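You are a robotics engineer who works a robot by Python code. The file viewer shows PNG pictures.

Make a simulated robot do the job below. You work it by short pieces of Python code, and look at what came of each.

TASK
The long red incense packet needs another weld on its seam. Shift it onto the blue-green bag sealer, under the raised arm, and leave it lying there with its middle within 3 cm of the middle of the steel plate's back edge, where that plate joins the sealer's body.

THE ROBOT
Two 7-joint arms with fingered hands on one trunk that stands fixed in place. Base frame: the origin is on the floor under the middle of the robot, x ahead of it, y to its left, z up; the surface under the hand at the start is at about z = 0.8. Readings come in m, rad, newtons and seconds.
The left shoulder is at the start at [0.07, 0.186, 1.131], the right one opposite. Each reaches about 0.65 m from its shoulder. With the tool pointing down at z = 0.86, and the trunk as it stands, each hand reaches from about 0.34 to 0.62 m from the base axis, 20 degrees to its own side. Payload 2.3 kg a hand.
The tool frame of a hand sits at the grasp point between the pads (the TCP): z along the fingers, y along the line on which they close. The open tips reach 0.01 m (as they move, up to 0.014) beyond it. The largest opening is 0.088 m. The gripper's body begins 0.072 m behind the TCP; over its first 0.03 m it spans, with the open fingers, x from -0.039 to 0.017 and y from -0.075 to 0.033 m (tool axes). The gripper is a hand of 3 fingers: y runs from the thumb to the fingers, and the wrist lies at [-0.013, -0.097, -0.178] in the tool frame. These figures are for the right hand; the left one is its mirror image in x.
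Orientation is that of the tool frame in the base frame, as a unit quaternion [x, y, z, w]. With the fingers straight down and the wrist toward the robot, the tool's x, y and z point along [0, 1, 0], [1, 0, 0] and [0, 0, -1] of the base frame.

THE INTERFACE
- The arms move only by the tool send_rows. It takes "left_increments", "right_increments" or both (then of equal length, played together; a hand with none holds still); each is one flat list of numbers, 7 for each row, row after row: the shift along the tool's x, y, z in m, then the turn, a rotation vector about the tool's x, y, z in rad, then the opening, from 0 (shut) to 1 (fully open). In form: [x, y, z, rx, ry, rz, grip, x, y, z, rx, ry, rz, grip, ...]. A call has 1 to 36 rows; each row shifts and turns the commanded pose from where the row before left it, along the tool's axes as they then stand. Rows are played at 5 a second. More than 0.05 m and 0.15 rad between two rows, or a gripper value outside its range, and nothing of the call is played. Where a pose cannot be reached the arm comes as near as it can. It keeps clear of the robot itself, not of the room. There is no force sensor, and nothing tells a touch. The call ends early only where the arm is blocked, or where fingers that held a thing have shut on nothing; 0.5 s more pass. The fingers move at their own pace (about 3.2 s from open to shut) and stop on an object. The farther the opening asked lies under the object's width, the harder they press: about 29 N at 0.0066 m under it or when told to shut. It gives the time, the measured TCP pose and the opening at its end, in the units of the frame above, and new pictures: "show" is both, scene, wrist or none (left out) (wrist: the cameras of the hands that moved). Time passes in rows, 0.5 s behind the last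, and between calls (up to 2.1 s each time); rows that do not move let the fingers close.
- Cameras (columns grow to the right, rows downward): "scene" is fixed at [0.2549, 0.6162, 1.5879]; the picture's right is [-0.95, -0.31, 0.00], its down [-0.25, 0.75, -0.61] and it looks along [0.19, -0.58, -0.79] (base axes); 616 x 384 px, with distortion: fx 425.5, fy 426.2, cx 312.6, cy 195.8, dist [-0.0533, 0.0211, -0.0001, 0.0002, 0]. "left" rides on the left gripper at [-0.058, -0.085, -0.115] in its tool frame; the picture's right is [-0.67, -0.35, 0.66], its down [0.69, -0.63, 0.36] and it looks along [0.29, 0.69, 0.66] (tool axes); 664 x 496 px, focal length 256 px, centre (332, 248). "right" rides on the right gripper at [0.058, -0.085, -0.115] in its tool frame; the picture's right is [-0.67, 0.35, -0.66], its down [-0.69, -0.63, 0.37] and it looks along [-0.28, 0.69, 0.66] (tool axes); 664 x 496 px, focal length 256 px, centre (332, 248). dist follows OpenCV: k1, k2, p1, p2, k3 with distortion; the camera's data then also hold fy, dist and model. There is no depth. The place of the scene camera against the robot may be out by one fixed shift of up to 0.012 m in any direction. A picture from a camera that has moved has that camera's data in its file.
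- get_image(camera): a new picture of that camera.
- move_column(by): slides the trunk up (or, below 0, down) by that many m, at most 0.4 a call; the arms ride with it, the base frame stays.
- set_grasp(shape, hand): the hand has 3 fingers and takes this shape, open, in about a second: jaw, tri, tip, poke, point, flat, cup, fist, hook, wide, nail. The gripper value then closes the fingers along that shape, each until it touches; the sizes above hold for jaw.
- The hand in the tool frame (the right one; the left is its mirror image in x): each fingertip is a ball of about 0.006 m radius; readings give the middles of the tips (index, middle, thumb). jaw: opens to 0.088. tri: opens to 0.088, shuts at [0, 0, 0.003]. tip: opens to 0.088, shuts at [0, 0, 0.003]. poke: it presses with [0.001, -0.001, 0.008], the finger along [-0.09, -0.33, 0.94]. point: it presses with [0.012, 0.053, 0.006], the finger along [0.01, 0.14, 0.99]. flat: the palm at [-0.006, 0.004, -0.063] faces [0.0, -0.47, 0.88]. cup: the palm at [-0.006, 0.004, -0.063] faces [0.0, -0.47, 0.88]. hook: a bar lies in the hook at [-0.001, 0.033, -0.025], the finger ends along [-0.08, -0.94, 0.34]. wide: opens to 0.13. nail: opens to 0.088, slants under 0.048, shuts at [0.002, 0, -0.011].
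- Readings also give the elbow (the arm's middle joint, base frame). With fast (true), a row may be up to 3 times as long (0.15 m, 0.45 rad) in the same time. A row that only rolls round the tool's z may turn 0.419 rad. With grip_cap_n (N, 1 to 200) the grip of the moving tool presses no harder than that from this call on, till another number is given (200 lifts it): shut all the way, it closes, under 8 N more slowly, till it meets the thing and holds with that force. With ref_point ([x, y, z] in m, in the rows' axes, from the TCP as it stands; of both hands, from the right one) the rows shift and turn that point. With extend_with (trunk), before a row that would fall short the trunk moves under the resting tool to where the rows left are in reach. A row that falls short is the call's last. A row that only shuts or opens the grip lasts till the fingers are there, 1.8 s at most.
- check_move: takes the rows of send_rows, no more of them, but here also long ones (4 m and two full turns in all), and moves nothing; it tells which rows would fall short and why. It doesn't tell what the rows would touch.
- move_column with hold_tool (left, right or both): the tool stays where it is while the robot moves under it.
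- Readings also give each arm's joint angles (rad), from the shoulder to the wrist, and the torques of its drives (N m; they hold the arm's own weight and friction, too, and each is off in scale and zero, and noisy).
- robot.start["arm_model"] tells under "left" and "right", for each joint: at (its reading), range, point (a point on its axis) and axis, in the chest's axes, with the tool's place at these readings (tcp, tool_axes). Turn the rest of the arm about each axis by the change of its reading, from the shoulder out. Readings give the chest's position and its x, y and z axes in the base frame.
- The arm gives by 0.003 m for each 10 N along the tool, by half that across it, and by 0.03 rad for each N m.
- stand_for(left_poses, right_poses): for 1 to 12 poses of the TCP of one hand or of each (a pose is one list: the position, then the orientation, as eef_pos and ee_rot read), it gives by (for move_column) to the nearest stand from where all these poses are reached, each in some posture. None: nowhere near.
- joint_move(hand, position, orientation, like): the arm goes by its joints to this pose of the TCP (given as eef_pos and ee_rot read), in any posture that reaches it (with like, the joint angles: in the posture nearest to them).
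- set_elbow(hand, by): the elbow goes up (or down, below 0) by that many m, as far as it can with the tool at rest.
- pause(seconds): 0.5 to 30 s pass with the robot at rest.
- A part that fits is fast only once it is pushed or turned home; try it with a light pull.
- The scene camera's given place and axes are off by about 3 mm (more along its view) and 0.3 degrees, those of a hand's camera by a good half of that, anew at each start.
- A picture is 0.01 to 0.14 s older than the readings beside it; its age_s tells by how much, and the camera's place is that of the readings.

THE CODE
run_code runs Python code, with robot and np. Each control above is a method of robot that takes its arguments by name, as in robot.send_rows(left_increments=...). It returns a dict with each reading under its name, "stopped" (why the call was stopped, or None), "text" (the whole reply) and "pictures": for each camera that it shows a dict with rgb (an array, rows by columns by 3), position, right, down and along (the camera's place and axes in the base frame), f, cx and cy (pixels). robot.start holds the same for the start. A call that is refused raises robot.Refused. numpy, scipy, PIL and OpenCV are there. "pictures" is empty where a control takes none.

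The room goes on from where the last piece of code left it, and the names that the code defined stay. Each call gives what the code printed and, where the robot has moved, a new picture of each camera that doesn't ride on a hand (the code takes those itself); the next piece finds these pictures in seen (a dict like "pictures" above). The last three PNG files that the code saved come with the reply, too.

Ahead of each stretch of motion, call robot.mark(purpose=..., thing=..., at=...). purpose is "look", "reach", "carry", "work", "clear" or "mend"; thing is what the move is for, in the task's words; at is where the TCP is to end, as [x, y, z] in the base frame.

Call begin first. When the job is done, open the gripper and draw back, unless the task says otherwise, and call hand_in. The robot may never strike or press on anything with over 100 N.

Request:
begin()

```text
The code runs in /workdir/runs/start0.
t: 0.0
left_eef_pos: [0.299, 0.3339, 1.0568]
left_ee_rot: [0.707, 0.707, -0.001, 0.001]
left_width: 0.0874
left_shape: jaw
left_fingertips: [[-0.0051, 0.0494, 0.0021], [0.0088, 0.0502, 0.0035], [-0.0003, -0.0502, 0.0006]]
left_joint angles: [2.763, -0.197, -1.164, 2.265, -1.845, 1.031, 1.26]
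left_joint torques: [2.8, -1.31, -1.51, -1.86, 0.3, 0.15, 0.02]
left_elbow: [0.1645, 0.1618, 1.3414]
right_eef_pos: [0.449, -0.0112, 1.1406]
right_ee_rot: [0.707, 0.707, -0.001, 0.001]
right_width: 0.0876
right_shape: jaw
right_fingertips: [[0.0045, 0.0488, 0.0021], [-0.009, 0.0506, 0.0028], [0.0005, -0.05, 0.0014]]
right_joint angles: [2.812, -0.218, 0.452, 1.346, -0.342, -0.853, 0.663]
right_joint torques: [4.72, 2.2, -0.23, -2.45, -0.07, 0.32, 0.01]
right_elbow: [0.1628, -0.1266, 1.3344]
trunk travel left (down, up): [-0.689, 0.151]
chest position: [0.0037, 0.001, 1.1312]
chest axes: [[1.0, -0.0002, -0.0037], [0.0002, 1.0, -0.0017], [0.0037, 0.0017, 1.0]]
at 0 s; pictures: scene
```

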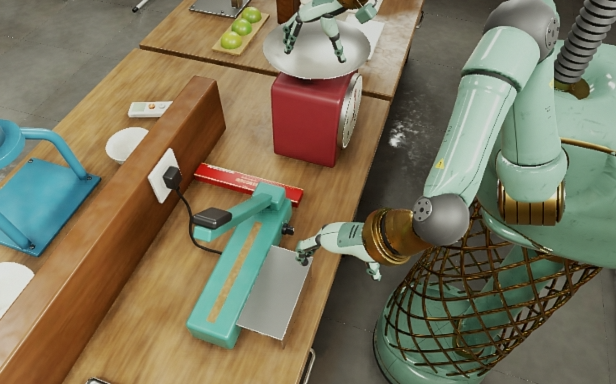

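```python
from PIL import Image
import json
print(robot.start.keys())
print(robot.start['arm_model'])
P={}
for c in ['scene','left','right']:
    r=robot.get_image(camera=c)
    p=r['pictures'][c]; P[c]=p
    print(c,{k:v for k,v in p.items() if k!='rgb'})
    Image.fromarray(p['rgb']).save(f'{c}0.png')
im=Image.fromarray(P['scene']['rgb']).crop((150,130,400,370)).resize((1250,1200),Image.LANCZOS); im.save('crop.png')
```

```text
dict_keys(['stopped', 'text', 't', 'left_eef_pos', 'left_ee_rot', 'left_width', 'left_shape', 'left_fingertips', 'left_joint angles', 'left_joint torques', 'left_elbow', 'right_eef_pos', 'right_ee_rot', 'right_width', 'right_shape', 'right_fingertips', 'right_joint angles', 'right_joint torques', 'right_elbow', 'trunk travel left (down, up)', 'chest position', 'chest axes', 'pictures', 'arm_model'])
{'left': {'at': [2.76355, -0.19687, -1.16361, 2.26561, -1.84499, 1.03079, 1.25995], 'range': [[-1.15192, 2.96706], [-0.40143, 2.56563], [-2.56563, 2.56563], [0.03491, 2.51327], [-2.86234, 2.86234], [-2.00713, 2.00713], [-3.00197, 3.00197]], 'point': [[0.0659, 0.1303, 0.0002], [0.0659, 0.184, 0.0003], [0.0905, 0.1705, 0.0629], [0.1579, 0.1596, 0.2096], [0.1777, 0.2247, 0.1878], [0.1926, 0.3422, 0.1066], [0.226, 0.3423, 0.0629]], 'axis': [[0.0, -1.0, -0.0017], [-0.9307, -0.0006, 0.3658], [-0.3587, 0.1972, -0.9124], [-0.8263, 0.3877, 0.4086], [-0.104, -0.8179, 0.5659], [-0.7567, -0.3042, -0.5787], [-0.6071, -0.0017, 0.7946]], 'slides': [False, False, False, False, False, False, False], 'tcp': [0.2907, 0.3299, -0.0707], 'tool_axes': [[0.0003, 1.0, 0.0024], [1.0, -0.0003, 0.0066], [0.0066, 0.0024, -1.0]]}, 'right': {'at': [2.81173, -0.21869, 0.45117, 1.34635, -0.34139, -0.85259, 0.6627], 'range': [[-1.15192, 2.96706], [-0.40143, 2.56563], [-2.56563, 2.56563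], [0.03491, 2.51327], [-2.86234, 2.86234], [-2.00713, 2.00713], [-3.00197, 3.00197]], 'point': [[0.0659, -0.1341, -0.0003], [0.0659, -0.1879, -0.0004], [0.0873, -0.1731, 0.0631], [0.1564, -0.1288, 0.2026], [0.2181, -0.0948, 0.2144], [0.3432, -0.0282, 0.1911], [0.3765, -0.0281, 0.1474]], 'axis': [[0.0, -1.0, -0.0017], [0.9473, 0.0006, -0.3205], [0.3128, 0.2154, 0.9251], [-0.4757, 0.8785, -0.0437], [0.8711, 0.4636, -0.1619], [0.489, -0.7893, 0.3712], [0.6066, 0.002, -0.795]], 'slides': [False, False, False, False, False, False, False], 'tcp': [0.4411, -0.0151, 0.0139], 'tool_axes': [[0.0001, 1.0, 0.0025], [1.0, -0.0001, 0.006], [0.006, 0.0025, -1.0]]}}
scene {'position': array([0.2549, 0.6162, 1.5879]), 'right': array([-0.9494, -0.314 ,  0.    ]), 'down': array([-0.2478,  0.7492, -0.6143]), 'along': array([ 0.1929, -0.5832, -0.7891]), 'f': 425.5, 'cx': 312.6, 'cy': 195.8, 'fy': 426.2, 'dist': array([-0.0533,  0.0211, -0.0001,  0.0002,  0.    ]), 'model': 'radial', 'age_s': 0.074}
left {'position': array([0.2138, 0.2744, 1.1723]), 'right': array([-0.3501, -0.67  , -0.6546]), 'down': array([-0.6284,  0.6862, -0.3664]), 'along': array([ 0.6947,  0.283 , -0.6613]), 'f': 256.0, 'cx': 332.0, 'cy': 248.0, 'age_s': 0.023}
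right {'position': array([0.3641, 0.0468, 1.258 ]), 'right': array([ 0.3483, -0.6699,  0.6557]), 'down': array([-0.6302, -0.6852, -0.3652]), 'along': array([ 0.6939, -0.286 , -0.6609]), 'f': 256.0, 'cx': 332.0, 'cy': 248.0, 'age_s': 0.05}
at 0 s; pictures: left0.png, right0.png, crop.png
```

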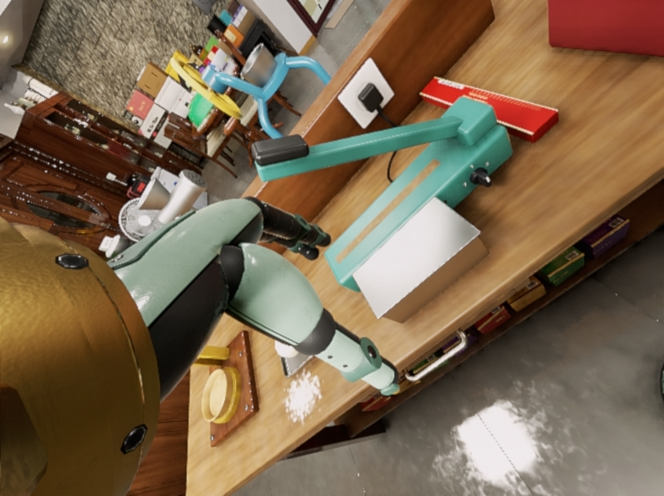

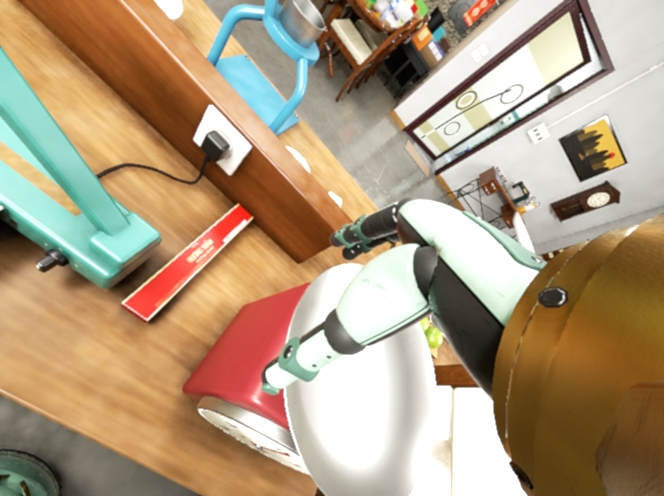

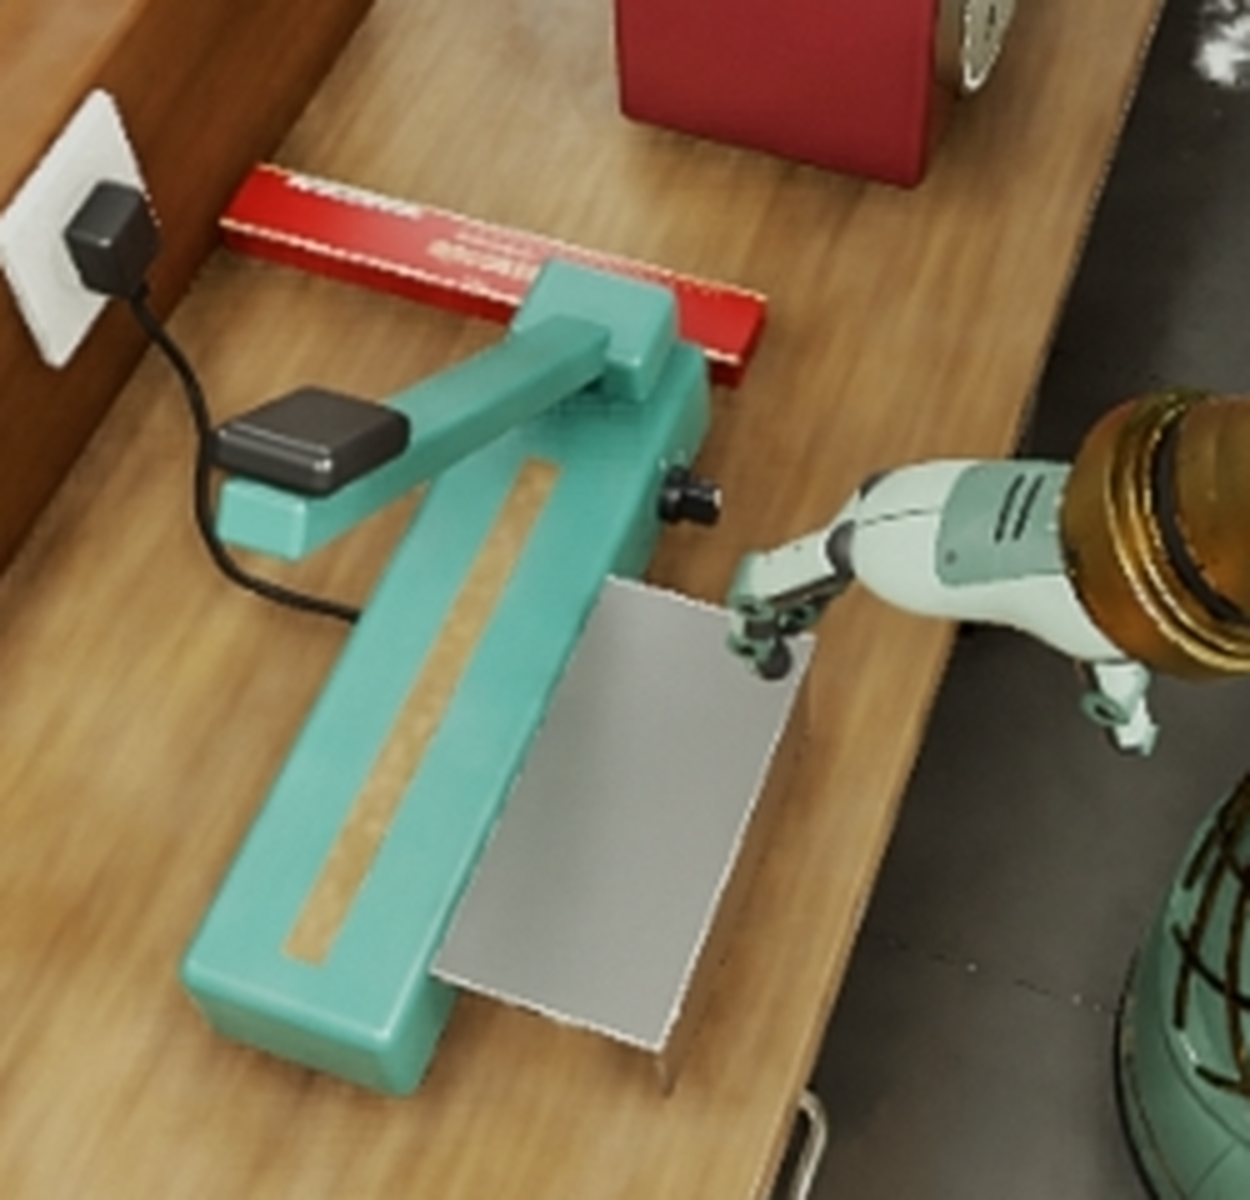

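```python
import cv2
from PIL import ImageDraw
def crop(p,box,s,name,grid=10):
    im=Image.fromarray(p['rgb']).crop(box).resize(((box[2]-box[0])*s,(box[3]-box[1])*s),Image.BICUBIC)
    d=ImageDraw.Draw(im)
    for x in range((box[0]//grid+1)*grid,box[2],grid):
        X=(x-box[0]+.5)*s; d.line([(X,0),(X,8)],fill='white'); d.text((X-8,10),str(x),fill='yellow')
    for y in range((box[1]//grid+1)*grid,box[3],grid):
        Y=(y-box[1]+.5)*s; d.line([(0,Y),(8,Y)],fill='white'); d.text((10,Y-5),str(y),fill='yellow')
    im.save(name)
crop(P['left'],(400,60,580,210),7,'a.png')
crop(P['left'],(240,120,500,330),5,'b.png')
crop(P['right'],(70,180,270,330),6,'c.png')
```

```text
at 0 s; pictures: a.png, b.png, c.png
```

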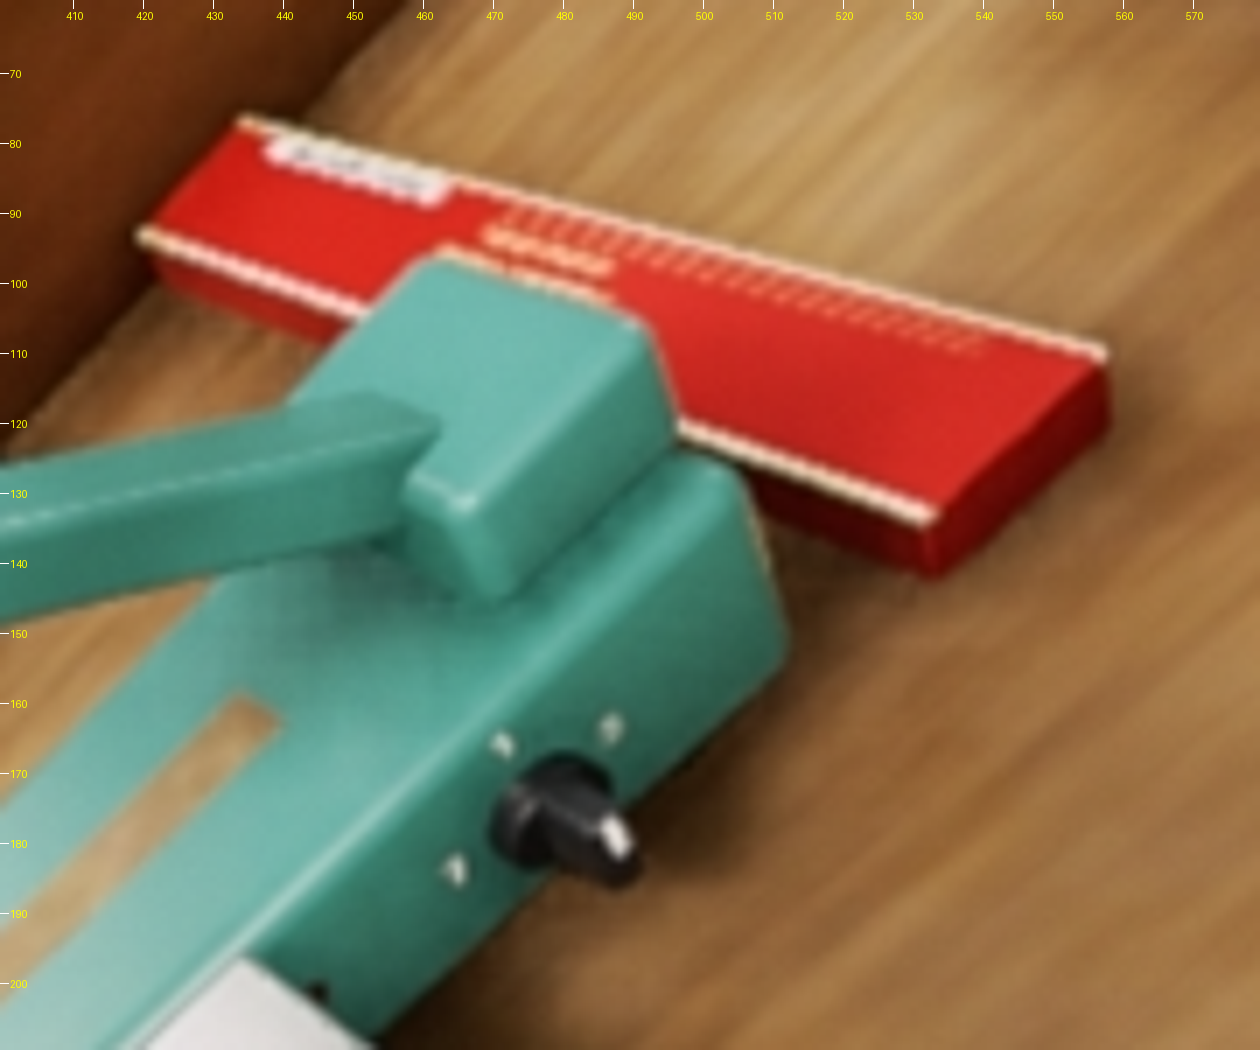

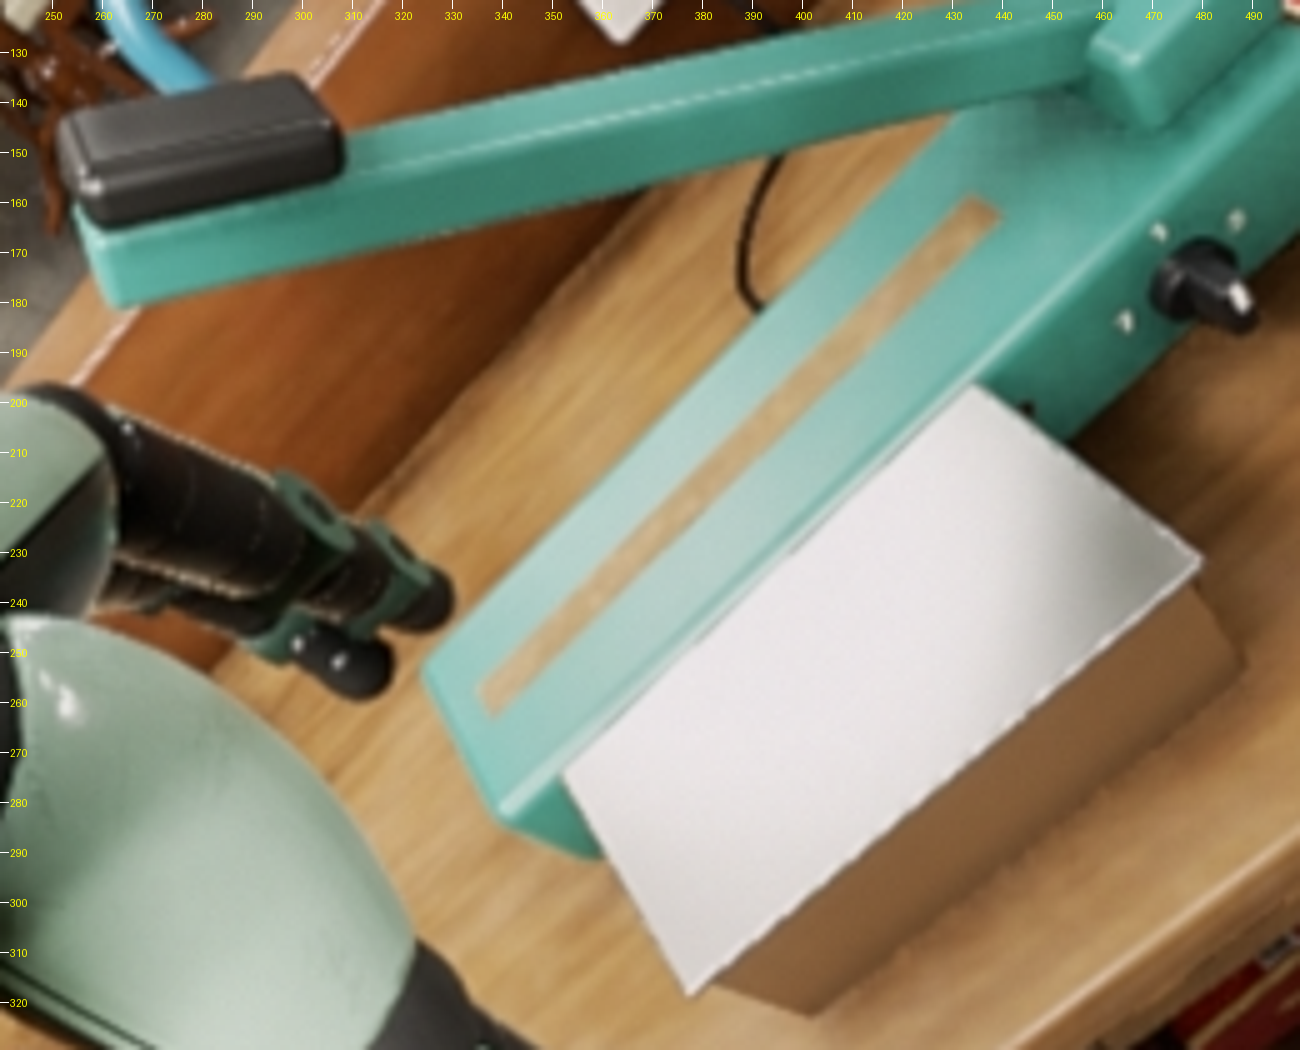

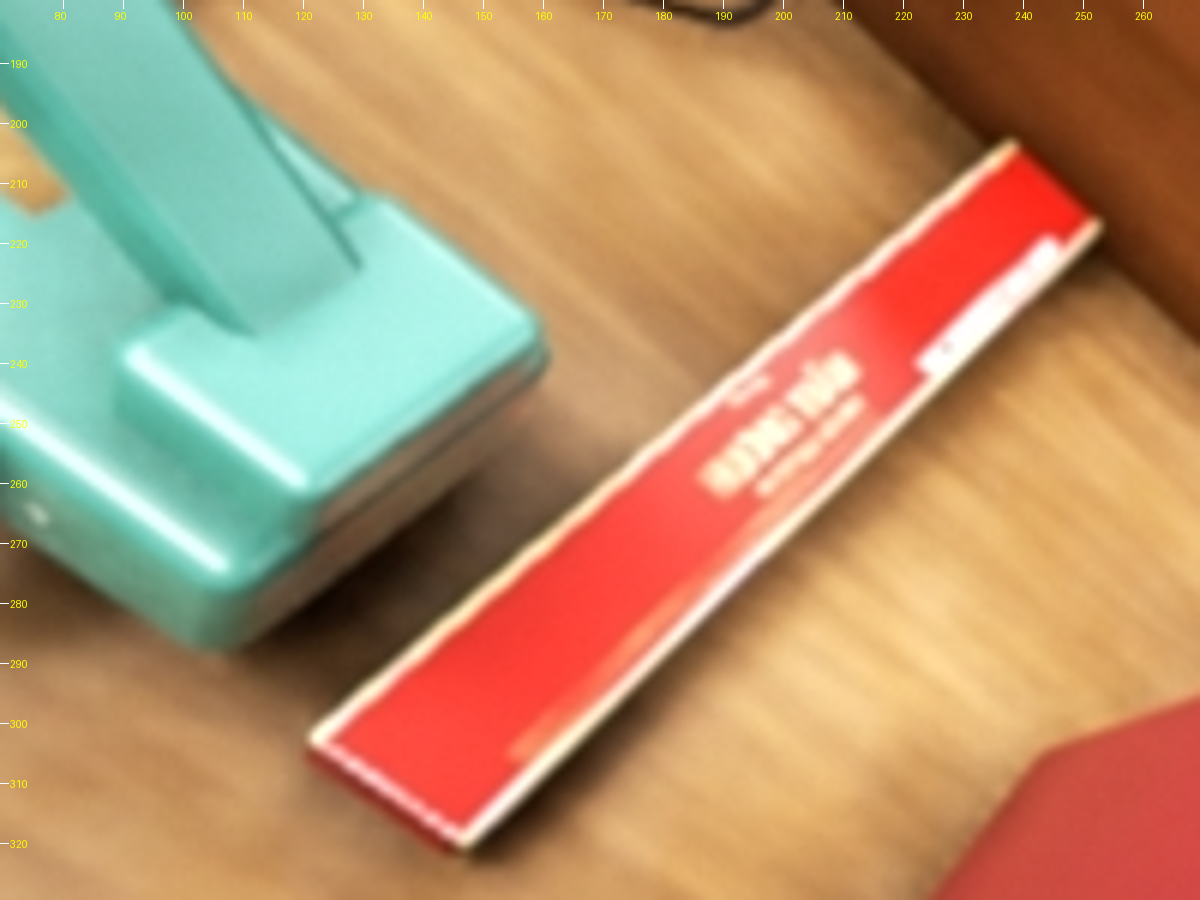

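```python
def ray(p,uv):
    if 'dist' in p:
        K=np.array([[p['f'],0,p['cx']],[0,p['fy'],p['cy']],[0,0,1]])
        x,y=cv2.undistortPoints(np.array([[uv]],float),K,np.array(p['dist'])).ravel()
    else: x,y=(uv[0]-p['cx'])/p['f'],(uv[1]-p['cy'])/p['f']
    d=x*p['right']+y*p['down']+p['along']
    return np.array(p['position']),d/np.linalg.norm(d)
def tri(*obs):
    A=np.zeros((3,3));b=np.zeros(3);rs=[]
    for p,uv in obs:
        o,d=ray(p,uv);M=np.eye(3)-np.outer(d,d);A+=M;b+=M@o;rs.append((o,M))
    x=np.linalg.solve(A,b)
    return x.round(4),[round(np.linalg.norm(M@(x-o)),4) for o,M in rs]
def onz(p,uv,z):
    o,d=ray(p,uv);return (o+d*(z-o[2])/d[2]).round(4)
def proj(p,X):
    X=np.atleast_2d(X)-p['position'];c=np.stack([X@p['right'],X@p['down'],X@p['along']],1)
    K=np.array([[p['f'],0,p['cx']],[0,p.get('fy',p['f']),p['cy']],[0,0,1]])
    return cv2.projectPoints(c,np.zeros(3),np.zeros(3),K,np.array(p.get('dist',np.zeros(5)),float))[0].reshape(-1,2)
S,L,R=P['scene'],P['left'],P['right']
sc=lambda x,y:(150+x/5-.5,130+y/5-.5)
print('far left',tri((L,(419,93.5)),(R,(238,202.5)),(S,sc(220,222))),tri((L,(419,93.5)),(R,(238,202.5))))
print('far right',tri((L,(434,76)),(R,(253.5,217)),(S,sc(260,164))),tri((L,(434,76)),(R,(253.5,217))))
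print('near left',tri((L,(532.5,134.5)),(R,(120.5,302.5)),(S,sc(742,364))),tri((L,(532.5,134.5)),(R,(120.5,302.5))))
print('near right',tri((L,(558,109.5)),(R,(147,321)),(S,sc(768,298))),tri((L,(558,109.5)),(R,(147,321))))
for n,a,b in [('plate back R',(434,196),(610,576)),('plate front R',(480,232),(815,637)),('plate front L',(377.5,319),(661,1049)),('plate back L',(352,274),(432,973)),('foot L',(402,323),(668,1095)),('strip L',(336,260),(303,958)),('strip R',(437,161),(545,464)),('arm end low',(263,181),(300,560)),('arm end top',(261,167),(298,510)),('pad',(258,157),(322,466)),('body corner',(341,282),(388,1032)),('hinge',(466,131),(637,362))]:
    print(n,tri((L,a),(S,sc(*b))))
print('hinge',tri((L,(466,131)),(R,(93,239))))
print('table',onz(L,(533,142.5),.8),onz(L,(558.5,120),.8))
crop(S,(250,0,420,180),6,'a.png');crop(R,(150,230,450,496),4,'b.png');crop(S,(120,60,320,260),6,'c.png')
```

```text
far left (array([0.7208, 0.0857, 0.8253]), [np.float64(0.0041), np.float64(0.0059), np.float64(0.009)]) (array([0.7116, 0.0882, 0.8279]), [np.float64(0.001), np.float64(0.001)])
far right (array([0.7217, 0.045 , 0.8245]), [np.float64(0.003), np.float64(0.0056), np.float64(0.0078)]) (array([0.7126, 0.0478, 0.8278]), [np.float64(0.0005), np.float64(0.0005)])
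near left (array([0.4586, 0.086 , 0.8268]), [np.float64(0.005), np.float64(0.0034), np.float64(0.0079)]) (array([0.4552, 0.0873, 0.8246]), [np.float64(0.0012), np.float64(0.0012)])
near right (array([0.4597, 0.0464, 0.8267]), [np.float64(0.0041), np.float64(0.0043), np.float64(0.0082)]) (array([0.4558, 0.0477, 0.8252]), [np.float64(0.0), np.float64(0.0)])
plate back R (array([0.4685, 0.2259, 0.8613]), [np.float64(0.0044), np.float64(0.0044)])
plate front R (array([0.3817, 0.2258, 0.86  ]), [np.float64(0.0051), np.float64(0.0051)])
plate front L (array([0.3794, 0.3967, 0.8648]), [np.float64(0.0053), np.float64(0.0053)])
plate back L (array([0.4669, 0.3966, 0.8634]), [np.float64(0.0041), np.float64(0.0041)])
foot L (array([0.3827, 0.3914, 0.7985]), [np.float64(0.0052), np.float64(0.0052)])
strip L (array([0.5109, 0.4077, 0.8672]), [np.float64(0.0044), np.float64(0.0044)])
strip R (array([0.5152, 0.1832, 0.859 ]), [np.float64(0.0042), np.float64(0.0042)])
arm end low (array([0.4981, 0.3561, 1.0589]), [np.float64(0.0035), np.float64(0.0035)])
arm end top (array([0.5024, 0.3452, 1.0685]), [np.float64(0.003), np.float64(0.003)])
pad (array([0.4969, 0.3361, 1.0799]), [np.float64(0.0036), np.float64(0.0036)])
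body corner (array([0.4721, 0.4209, 0.8625]), [np.float64(0.0049), np.float64(0.0049)])
hinge (array([0.4896, 0.1405, 0.8867]), [np.float64(0.0036), np.float64(0.0036)])
hinge (array([0.4751, 0.15  , 0.8991]), [np.float64(0.0004), np.float64(0.0004)])
table [0.4605 0.0833 0.8   ] [0.46   0.0445 0.8   ]
at 0 s; pictures: a.png, b.png, c.png
```

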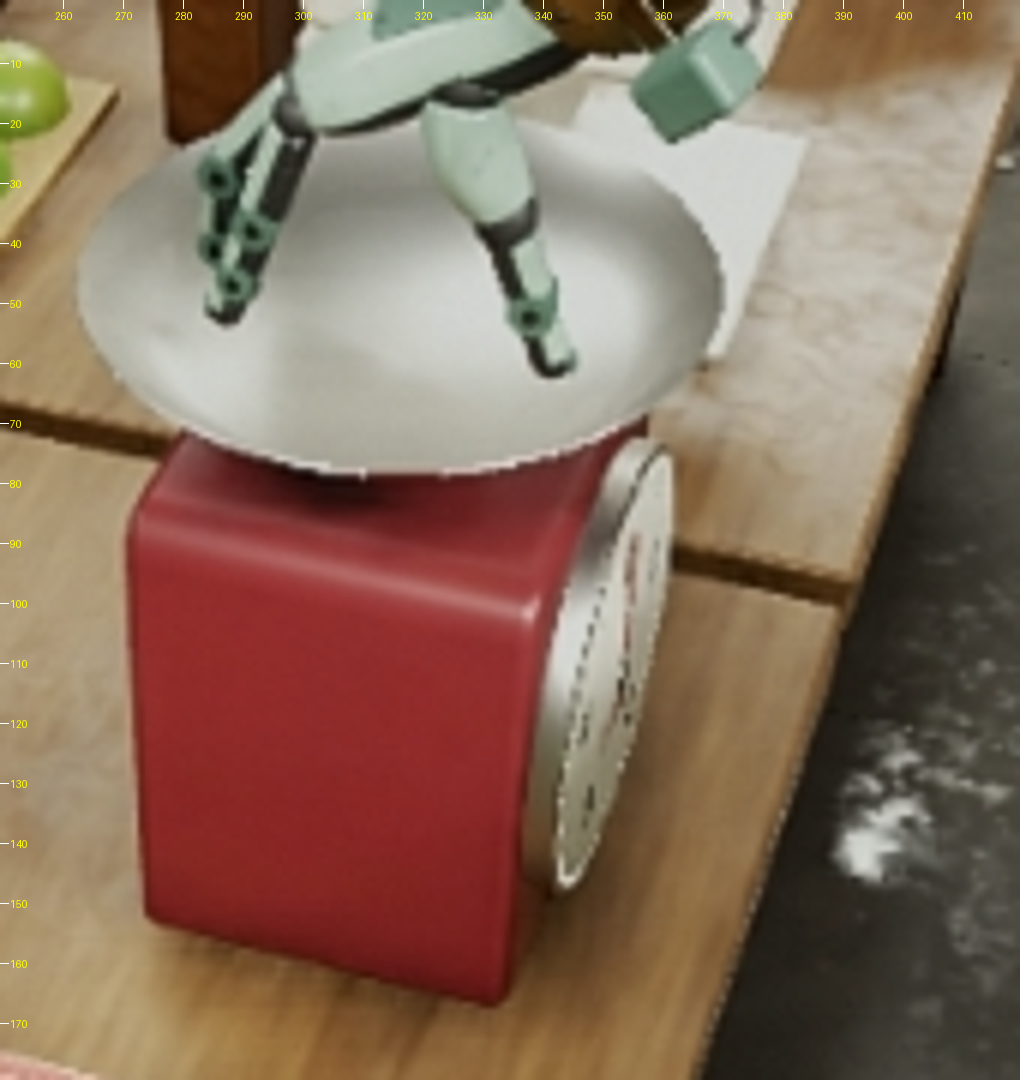

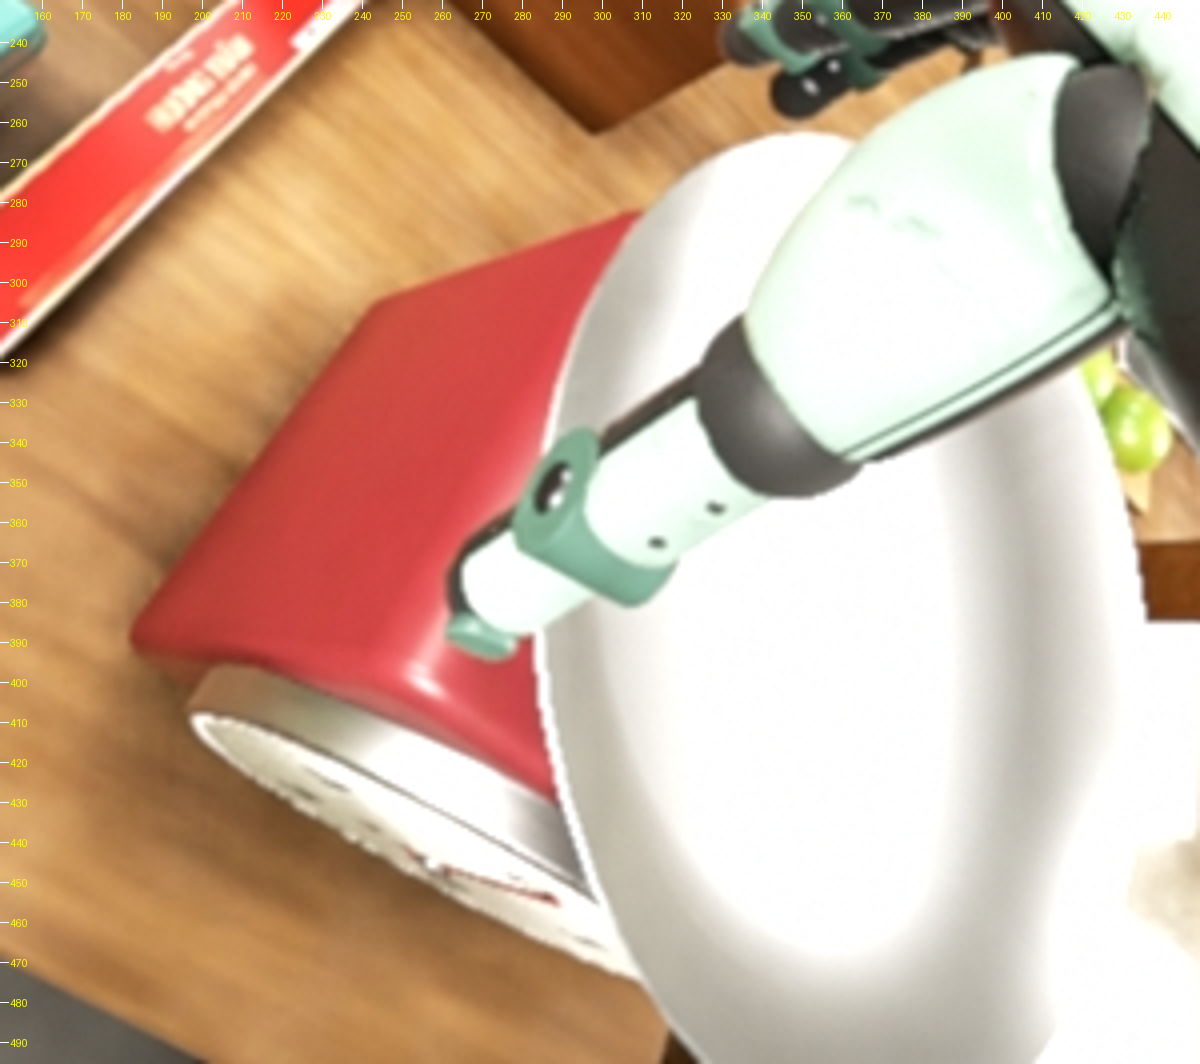

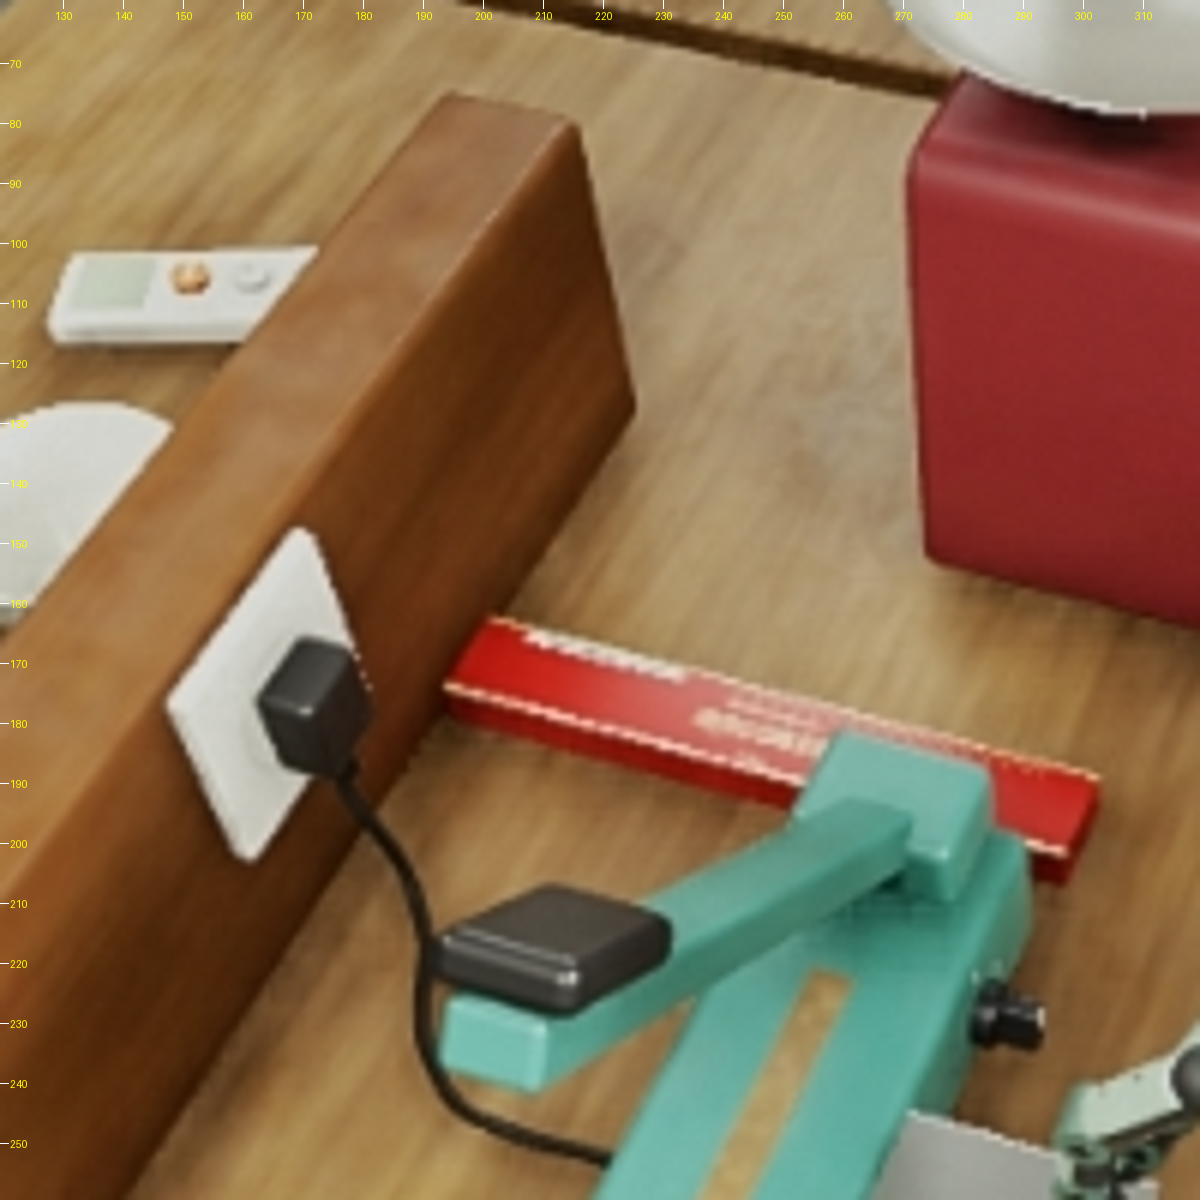

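```python
from scipy.optimize import least_squares
from scipy.spatial.transform import Rotation as Rot
obs={
'fl':[('L',(419,93.5)),('R',(238,202.5)),('S',sc(220,222))],
'fr':[('L',(434,76)),('R',(253.5,217)),('S',sc(260,164))],
'nl':[('L',(532.5,134.5)),('R',(120.5,302.5)),('S',sc(742,364))],
'nr':[('L',(558,109.5)),('R',(147,321)),('S',sc(768,298))],
'nlb':[('L',(533,142.5)),('S',(296.5,207))],
'hinge':[('L',(466,131)),('R',(92,239)),('S',sc(637,362))],
'pbr':[('L',(434,196)),('S',sc(610,576))],
'pfr':[('L',(480,232)),('S',sc(815,637))],
'pfl':[('L',(377.5,319)),('S',sc(661,1049))],
'pbl':[('L',(352,274)),('S',sc(432,973))],
'foot':[('L',(402,323)),('S',sc(668,1095))],
'stripL':[('L',(336,260)),('S',sc(303,958))],
'stripR':[('L',(440,163)),('S',sc(561,467)),('R',(76,215))],
'armlow':[('L',(263,181)),('S',sc(300,560))],
'pad':[('L',(258,157)),('S',sc(322,466))],
'body':[('L',(341,282)),('S',sc(388,1032))],
'wallfoot':[('R',(298.5,263)),('S',(225.5,127.5))],
'scalefoot1':[('R',(181,390)),('S',(333.5,167))],
'scalefoot2':[('R',(243,304)),('S',(273.5,153))],
'scaletop':[('R',(254,398)),('S',(337.5,101))],
}
def adj(p,v):
    q=dict(p);r=Rot.from_rotvec(v[3:6]);q['position']=p['position']+v[:3]
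    for k in['right','down','along']:q[k]=r.apply(p[k])
    return q
C0={'S':S,'L':L,'R':R};names=list(obs)
X0=np.array([tri(*[(C0[c],uv) for c,uv in obs[n]])[0] for n in names])
st=robot.start
def tipw(h,i,r=st): return np.array(r[h+'_eef_pos'])+Rot.from_quat(r[h+'_ee_rot']).apply(r[h+'_fingertips'][i])
def res(v):
    C={c:adj(C0[c],v[i*6:i*6+6]) for i,c in enumerate('SLR')}
    X=v[18:].reshape(-1,3);o=[]
    for n,x in zip(names,X):
        for c,uv in obs[n]: o+=list((proj(C[c],x)[0]-uv)/.6)
    o+=list(v[:3]/.008)+list(v[3:6]/.004)
    for i in(6,12):o+=list(v[i:i+3]/.0015)+list(v[i+3:i+6]/.003)
    return np.array(o)
sol=least_squares(res,np.r_[np.zeros(18),X0.ravel()],loss='soft_l1',x_scale=.01)
print(sol.x[:18].reshape(3,6).round(4),sol.cost)
X=dict(zip(names,sol.x[18:].reshape(-1,3)))
for n in names:print(n,X[n].round(4))
S2,L2,R2=[adj(C0[c],sol.x[i*6:i*6+6]) for i,c in enumerate('SLR')]
Sv=sol.x[:6]
for h in['left','right']:
    for i in range(3):print(h,i,proj(S,tipw(h,i)).round(1),proj(S2,tipw(h,i)).round(1))
print('sealer end',onz(R2,(104,288),.803),onz(R2,(108,277),.863),onz(R2,(161,240),.863),onz(L2,(512,152),.803))
for z in[1.02,1.04,1.06,1.08]:
    print(z,[onz(S2,u,z)[:2] for u in[(262,47),(315,79),(370,48)]],[onz(R2,u,z)[:2] for u in[(350,262),(283,380),(435,370)]])
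```

```text
[[-0.0068 -0.0021 -0.0071  0.0036  0.002  -0.0017]
 [ 0.0001  0.0004 -0.     -0.0004 -0.0007  0.0009]
 [ 0.0001 -0.0003  0.0002 -0.0009 -0.     -0.0001]] 4.95939583021768
fl [0.7134 0.0878 0.8271]
fr [0.714  0.0475 0.8268]
nl [0.4557 0.0867 0.8239]
nr [0.4566 0.0475 0.8243]
nlb [0.46   0.0845 0.8018]
hinge [0.4751 0.1503 0.8989]
pbr [0.4575 0.231  0.8701]
pfr [0.3737 0.2306 0.8673]
pfl [0.3733 0.3977 0.8673]
pbl [0.4587 0.3973 0.8676]
foot [0.3767 0.3926 0.8012]
stripL [0.5017 0.4081 0.8717]
stripR [0.4946 0.1904 0.87  ]
armlow [0.4877 0.3567 1.0606]
pad [0.4861 0.3371 1.0812]
body [0.464  0.4212 0.8665]
wallfoot [ 0.7195 -0.0926  0.8121]
scalefoot1 [ 0.4139 -0.0514  0.809 ]
scalefoot2 [ 0.566  -0.048   0.8101]
scaletop [ 0.418  -0.0727  0.9939]
left 0 [[313.6 258.3]] [[307.9 254. ]]
left 1 [[310.  266.9]] [[304.2 262.6]]
left 2 [[381.3 280.6]] [[376.1 276.3]]
right 0 [[293.2  56.8]] [[288.3  51.5]]
right 1 [[294.8  52.8]] [[289.9  47.5]]
right 2 [[346.6  65.5]] [[342.   60.1]]
sealer end [0.4639 0.1172 0.803 ] [0.4626 0.115  0.863 ] [0.539  0.1125 0.863 ] [0.4712 0.1076 0.803 ]
1.02 [array([ 0.6284, -0.1712]), array([ 0.4758, -0.096 ]), array([ 0.3915, -0.2452])] [array([ 0.621 , -0.0929]), array([ 0.4381, -0.0787]), array([ 0.5871, -0.3222])]
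1.04 [array([ 0.6149, -0.1432]), array([ 0.4677, -0.0707]), array([ 0.3864, -0.2146])] [array([ 0.5994, -0.0812]), array([ 0.4319, -0.0682]), array([ 0.5684, -0.2912])]
1.06 [array([ 0.6013, -0.1152]), array([ 0.4595, -0.0453]), array([ 0.3813, -0.1839])] [array([ 0.5779, -0.0695]), array([ 0.4257, -0.0577]), array([ 0.5497, -0.2603])]
1.08 [array([ 0.5877, -0.0872]), array([ 0.4514, -0.02  ]), array([ 0.3761, -0.1533])] [array([ 0.5563, -0.0578]), array([ 0.4195, -0.0472]), array([ 0.5309, -0.2293])]
at 0 s; pictures: none, as the robot has not moved
```

```python
from scipy.interpolate import PchipInterpolator, CubicSpline
def ori(yaw,lean):
    s,c=np.sin(np.radians(lean)),np.cos(np.radians(lean))
    return Rot.from_euler('z',yaw,degrees=True)*Rot.from_matrix(np.array([[c,0,s],[0,-1,0],[s,0,-c]]).T)
cur=robot.start
def pose(r=None):
    r=r or cur
    return np.array(r['left_eef_pos']),Rot.from_quat(r['left_ee_rot'])
def rows(path,start=None):
    p,q=start or pose();o=[]
    for P_,Q_,g in path:
        o.append(list(q.inv().apply(np.array(P_)-p))+list((q.inv()*Q_).as_rotvec())+[g]);p,q=np.array(P_),Q_
    o=np.array(o)
    print(len(o),'rows; max step',np.linalg.norm(o[:,:3],axis=1).max().round(4),np.linalg.norm(o[:,3:6],axis=1).max().round(3))
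    return [float(v) for v in o.ravel()]
def spline(W,n,ease=.6):
    W=np.array(W,float)  # x y z yaw lean grip
    d=np.linalg.norm(np.diff(W[:,:3],axis=0),axis=1)+.15*np.radians(np.linalg.norm(np.diff(W[:,3:5],axis=0),axis=1))
    s=np.r_[0,np.cumsum(d)]/d.sum();f=PchipInterpolator(s,W)
    t=np.arange(1,n+1)/n;t=(1-ease)*t+ease*(1-np.cos(np.pi*t))/2
    V=f(t);return [(v[:3],ori(v[3],v[4]),float(np.clip(v[5],0,1))) for v in V],V
print((ori(90,0).inv()*pose()[1]).as_rotvec())
LEAN=36
G=np.array([.479,.0655,.819]);zt=ori(0,LEAN).apply([0,0,1])
pre=G-.07*zt
W=[[*pose()[0],90,0,1],[.335,.19,1.0,42,18,.8],[*(G-.125*zt+[0,.012,0]),6,33,.62],[*pre,0,LEAN,.62]]
app,V=spline(W,18)
print(robot.check_move(left_increments=rows(app))['text'])
rest=[(G,ori(0,LEAN),.62),([.46,.066,.905],ori(0,LEAN),0),([.37,.11,.905],ori(-15,LEAN),0),([.29,.21,.905],ori(-38,LEAN),0),([.275,.30,.905],ori(-45,LEAN),0),([.28,.37,.905],ori(-42,LEAN),0),([.32,.345,.905],ori(-20,LEAN),0),([.353,.314,.9],ori(0,LEAN),0),([.353,.314,.883],ori(0,LEAN),0),([.30,.314,.96],ori(0,LEAN),1)]
print(robot.check_move(left_increments=rows(app+rest))['text'])
# hand profile from right hand in the scene picture
pr,qr=np.array(st['right_eef_pos']),Rot.from_quat(st['right_ee_rot'])
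def ontool(p,uv,x=0):
    o,d=ray(p,uv);o=qr.inv().apply(o-pr);d=qr.inv().apply(d);return (o+d*(x-o[0])/d[0]).round(3)
for uv in[(342,60),(345.5,60),(342.5,51),(339,35),(338,26),(334,16),(320,20),(283,29),(283,41),(284,50),(296,12)]:print(uv,ontool(S2,uv))
print('knob',tri((L2,(488,180)),(S2,(292,230))))
print('table edge',onz(S2,(365,180),.802),onz(S2,(305,360),.802))
print('sealer end',[onz(R2,u,.803) for u in[(115,285),(130,274),(145,263)]])
```

```text
[-2.16840507e-19 -2.82885243e-03 -1.11022339e-16]
18 rows; max step 0.0285 0.135
every row is in reach
left fingertips at the last pose, as now bent (base frame): [[0.433, 0.016, 0.871], [0.445, 0.015, 0.878], [0.437, 0.115, 0.875]]
28 rows; max step 0.1281 0.401
every row is in reach
left fingertips at the last pose, as now bent (base frame): [[0.295, 0.264, 0.956], [0.307, 0.263, 0.963], [0.299, 0.363, 0.96]]
(342, 60) [ 0.    -0.05   0.002]
(345.5, 60) [ 0.    -0.056  0.   ]
(342.5, 51) [ 0.    -0.05  -0.017]
(339, 35) [ 0.    -0.042 -0.046]
(338, 26) [ 0.    -0.04  -0.062]
(334, 16) [ 0.    -0.032 -0.078]
(320, 20) [ 0.    -0.008 -0.067]
(283, 29) [ 0.     0.058 -0.038]
(283, 41) [ 0.     0.06  -0.014]
(284, 50) [0.    0.059 0.004]
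(296, 12) [ 0.     0.033 -0.073]
knob (array([0.4391, 0.1681, 0.8386]), [np.float64(0.0001), np.float64(0.0001)])
table edge [ 0.3316 -0.0415  0.802 ] [0.3323 0.3997 0.802 ]
sealer end [array([0.4745, 0.1116, 0.803 ]), array([0.4972, 0.1108, 0.803 ]), array([0.522, 0.11 , 0.803])]
at 0 s; pictures: scene
```

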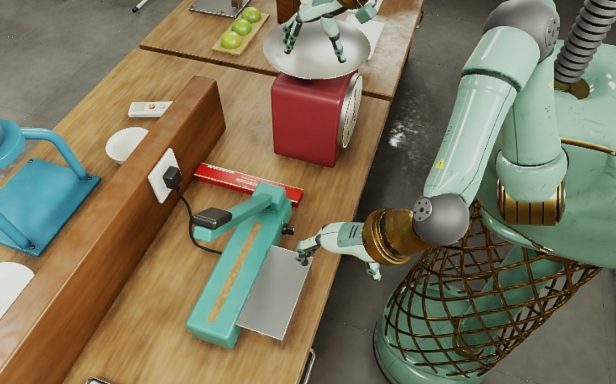

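```python
G=np.array([.488,.0655,.819]);pre=G-.07*zt
W=[[*pose()[0],90,0,1],[.34,.19,1.0,42,18,.8],[*(G-.125*zt+[0,.012,0]),6,33,.62],[*pre,0,LEAN,.62]]
app,V=spline(W,18)
robot.mark(purpose='reach',thing='long red incense packet',at=[float(v) for v in pre])
cur=robot.send_rows(left_increments=rows(app),show='wrist')
print(cur['text'])
L1=cur['pictures']['left'];R1=robot.get_image(camera='right')['pictures']['right']
crop(L1,(0,0,664,496),2,'a.png',50);crop(R1,(0,150,300,420),4,'b.png',20)
```

```text
18 rows; max step 0.0287 0.135
t: 4.7
left_eef_pos: [0.4452, 0.0657, 0.8753]
left_ee_rot: [0.952, 0.0, 0.307, -0.002]
left_width: 0.0576
left_shape: jaw
left_fingertips: [[-0.0046, 0.0328, 0.0033], [0.0088, 0.0329, 0.0028], [-0.0002, -0.0335, 0.003]]
left_joint angles: [2.126, -0.14, 0.002, 1.894, -0.983, 0.775, -0.581]
left_joint torques: [5.81, 0.01, -0.1, -0.86, 0.16, 0.42, -0.02]
left_elbow: [0.274, 0.1515, 1.232]
right_eef_pos: [0.4491, -0.0114, 1.1404]
right_ee_rot: [0.707, 0.707, -0.002, 0.0]
right_width: 0.0876
right_shape: jaw
right_fingertips: [[0.0045, 0.0488, 0.0021], [-0.009, 0.0506, 0.0028], [0.0005, -0.05, 0.0014]]
right_joint angles: [2.817, -0.222, 0.454, 1.344, -0.34, -0.859, 0.663]
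right_joint torques: [5.33, 2.08, -0.25, -2.11, -0.07, 0.33, 0.03]
right_elbow: [0.1585, -0.1255, 1.3334]
left joints allow a turn about the tool's z of: [0.698, -6.283]
trunk travel left (down, up): [-0.689, 0.151]
chest position: [0.0051, 0.001, 1.1311]
chest axes: [[1.0, 0.0, -0.005], [0.0, 1.0, -0.0007], [0.005, 0.0007, 1.0]]
at 5 s; pictures: scene, a.png, b.png
```

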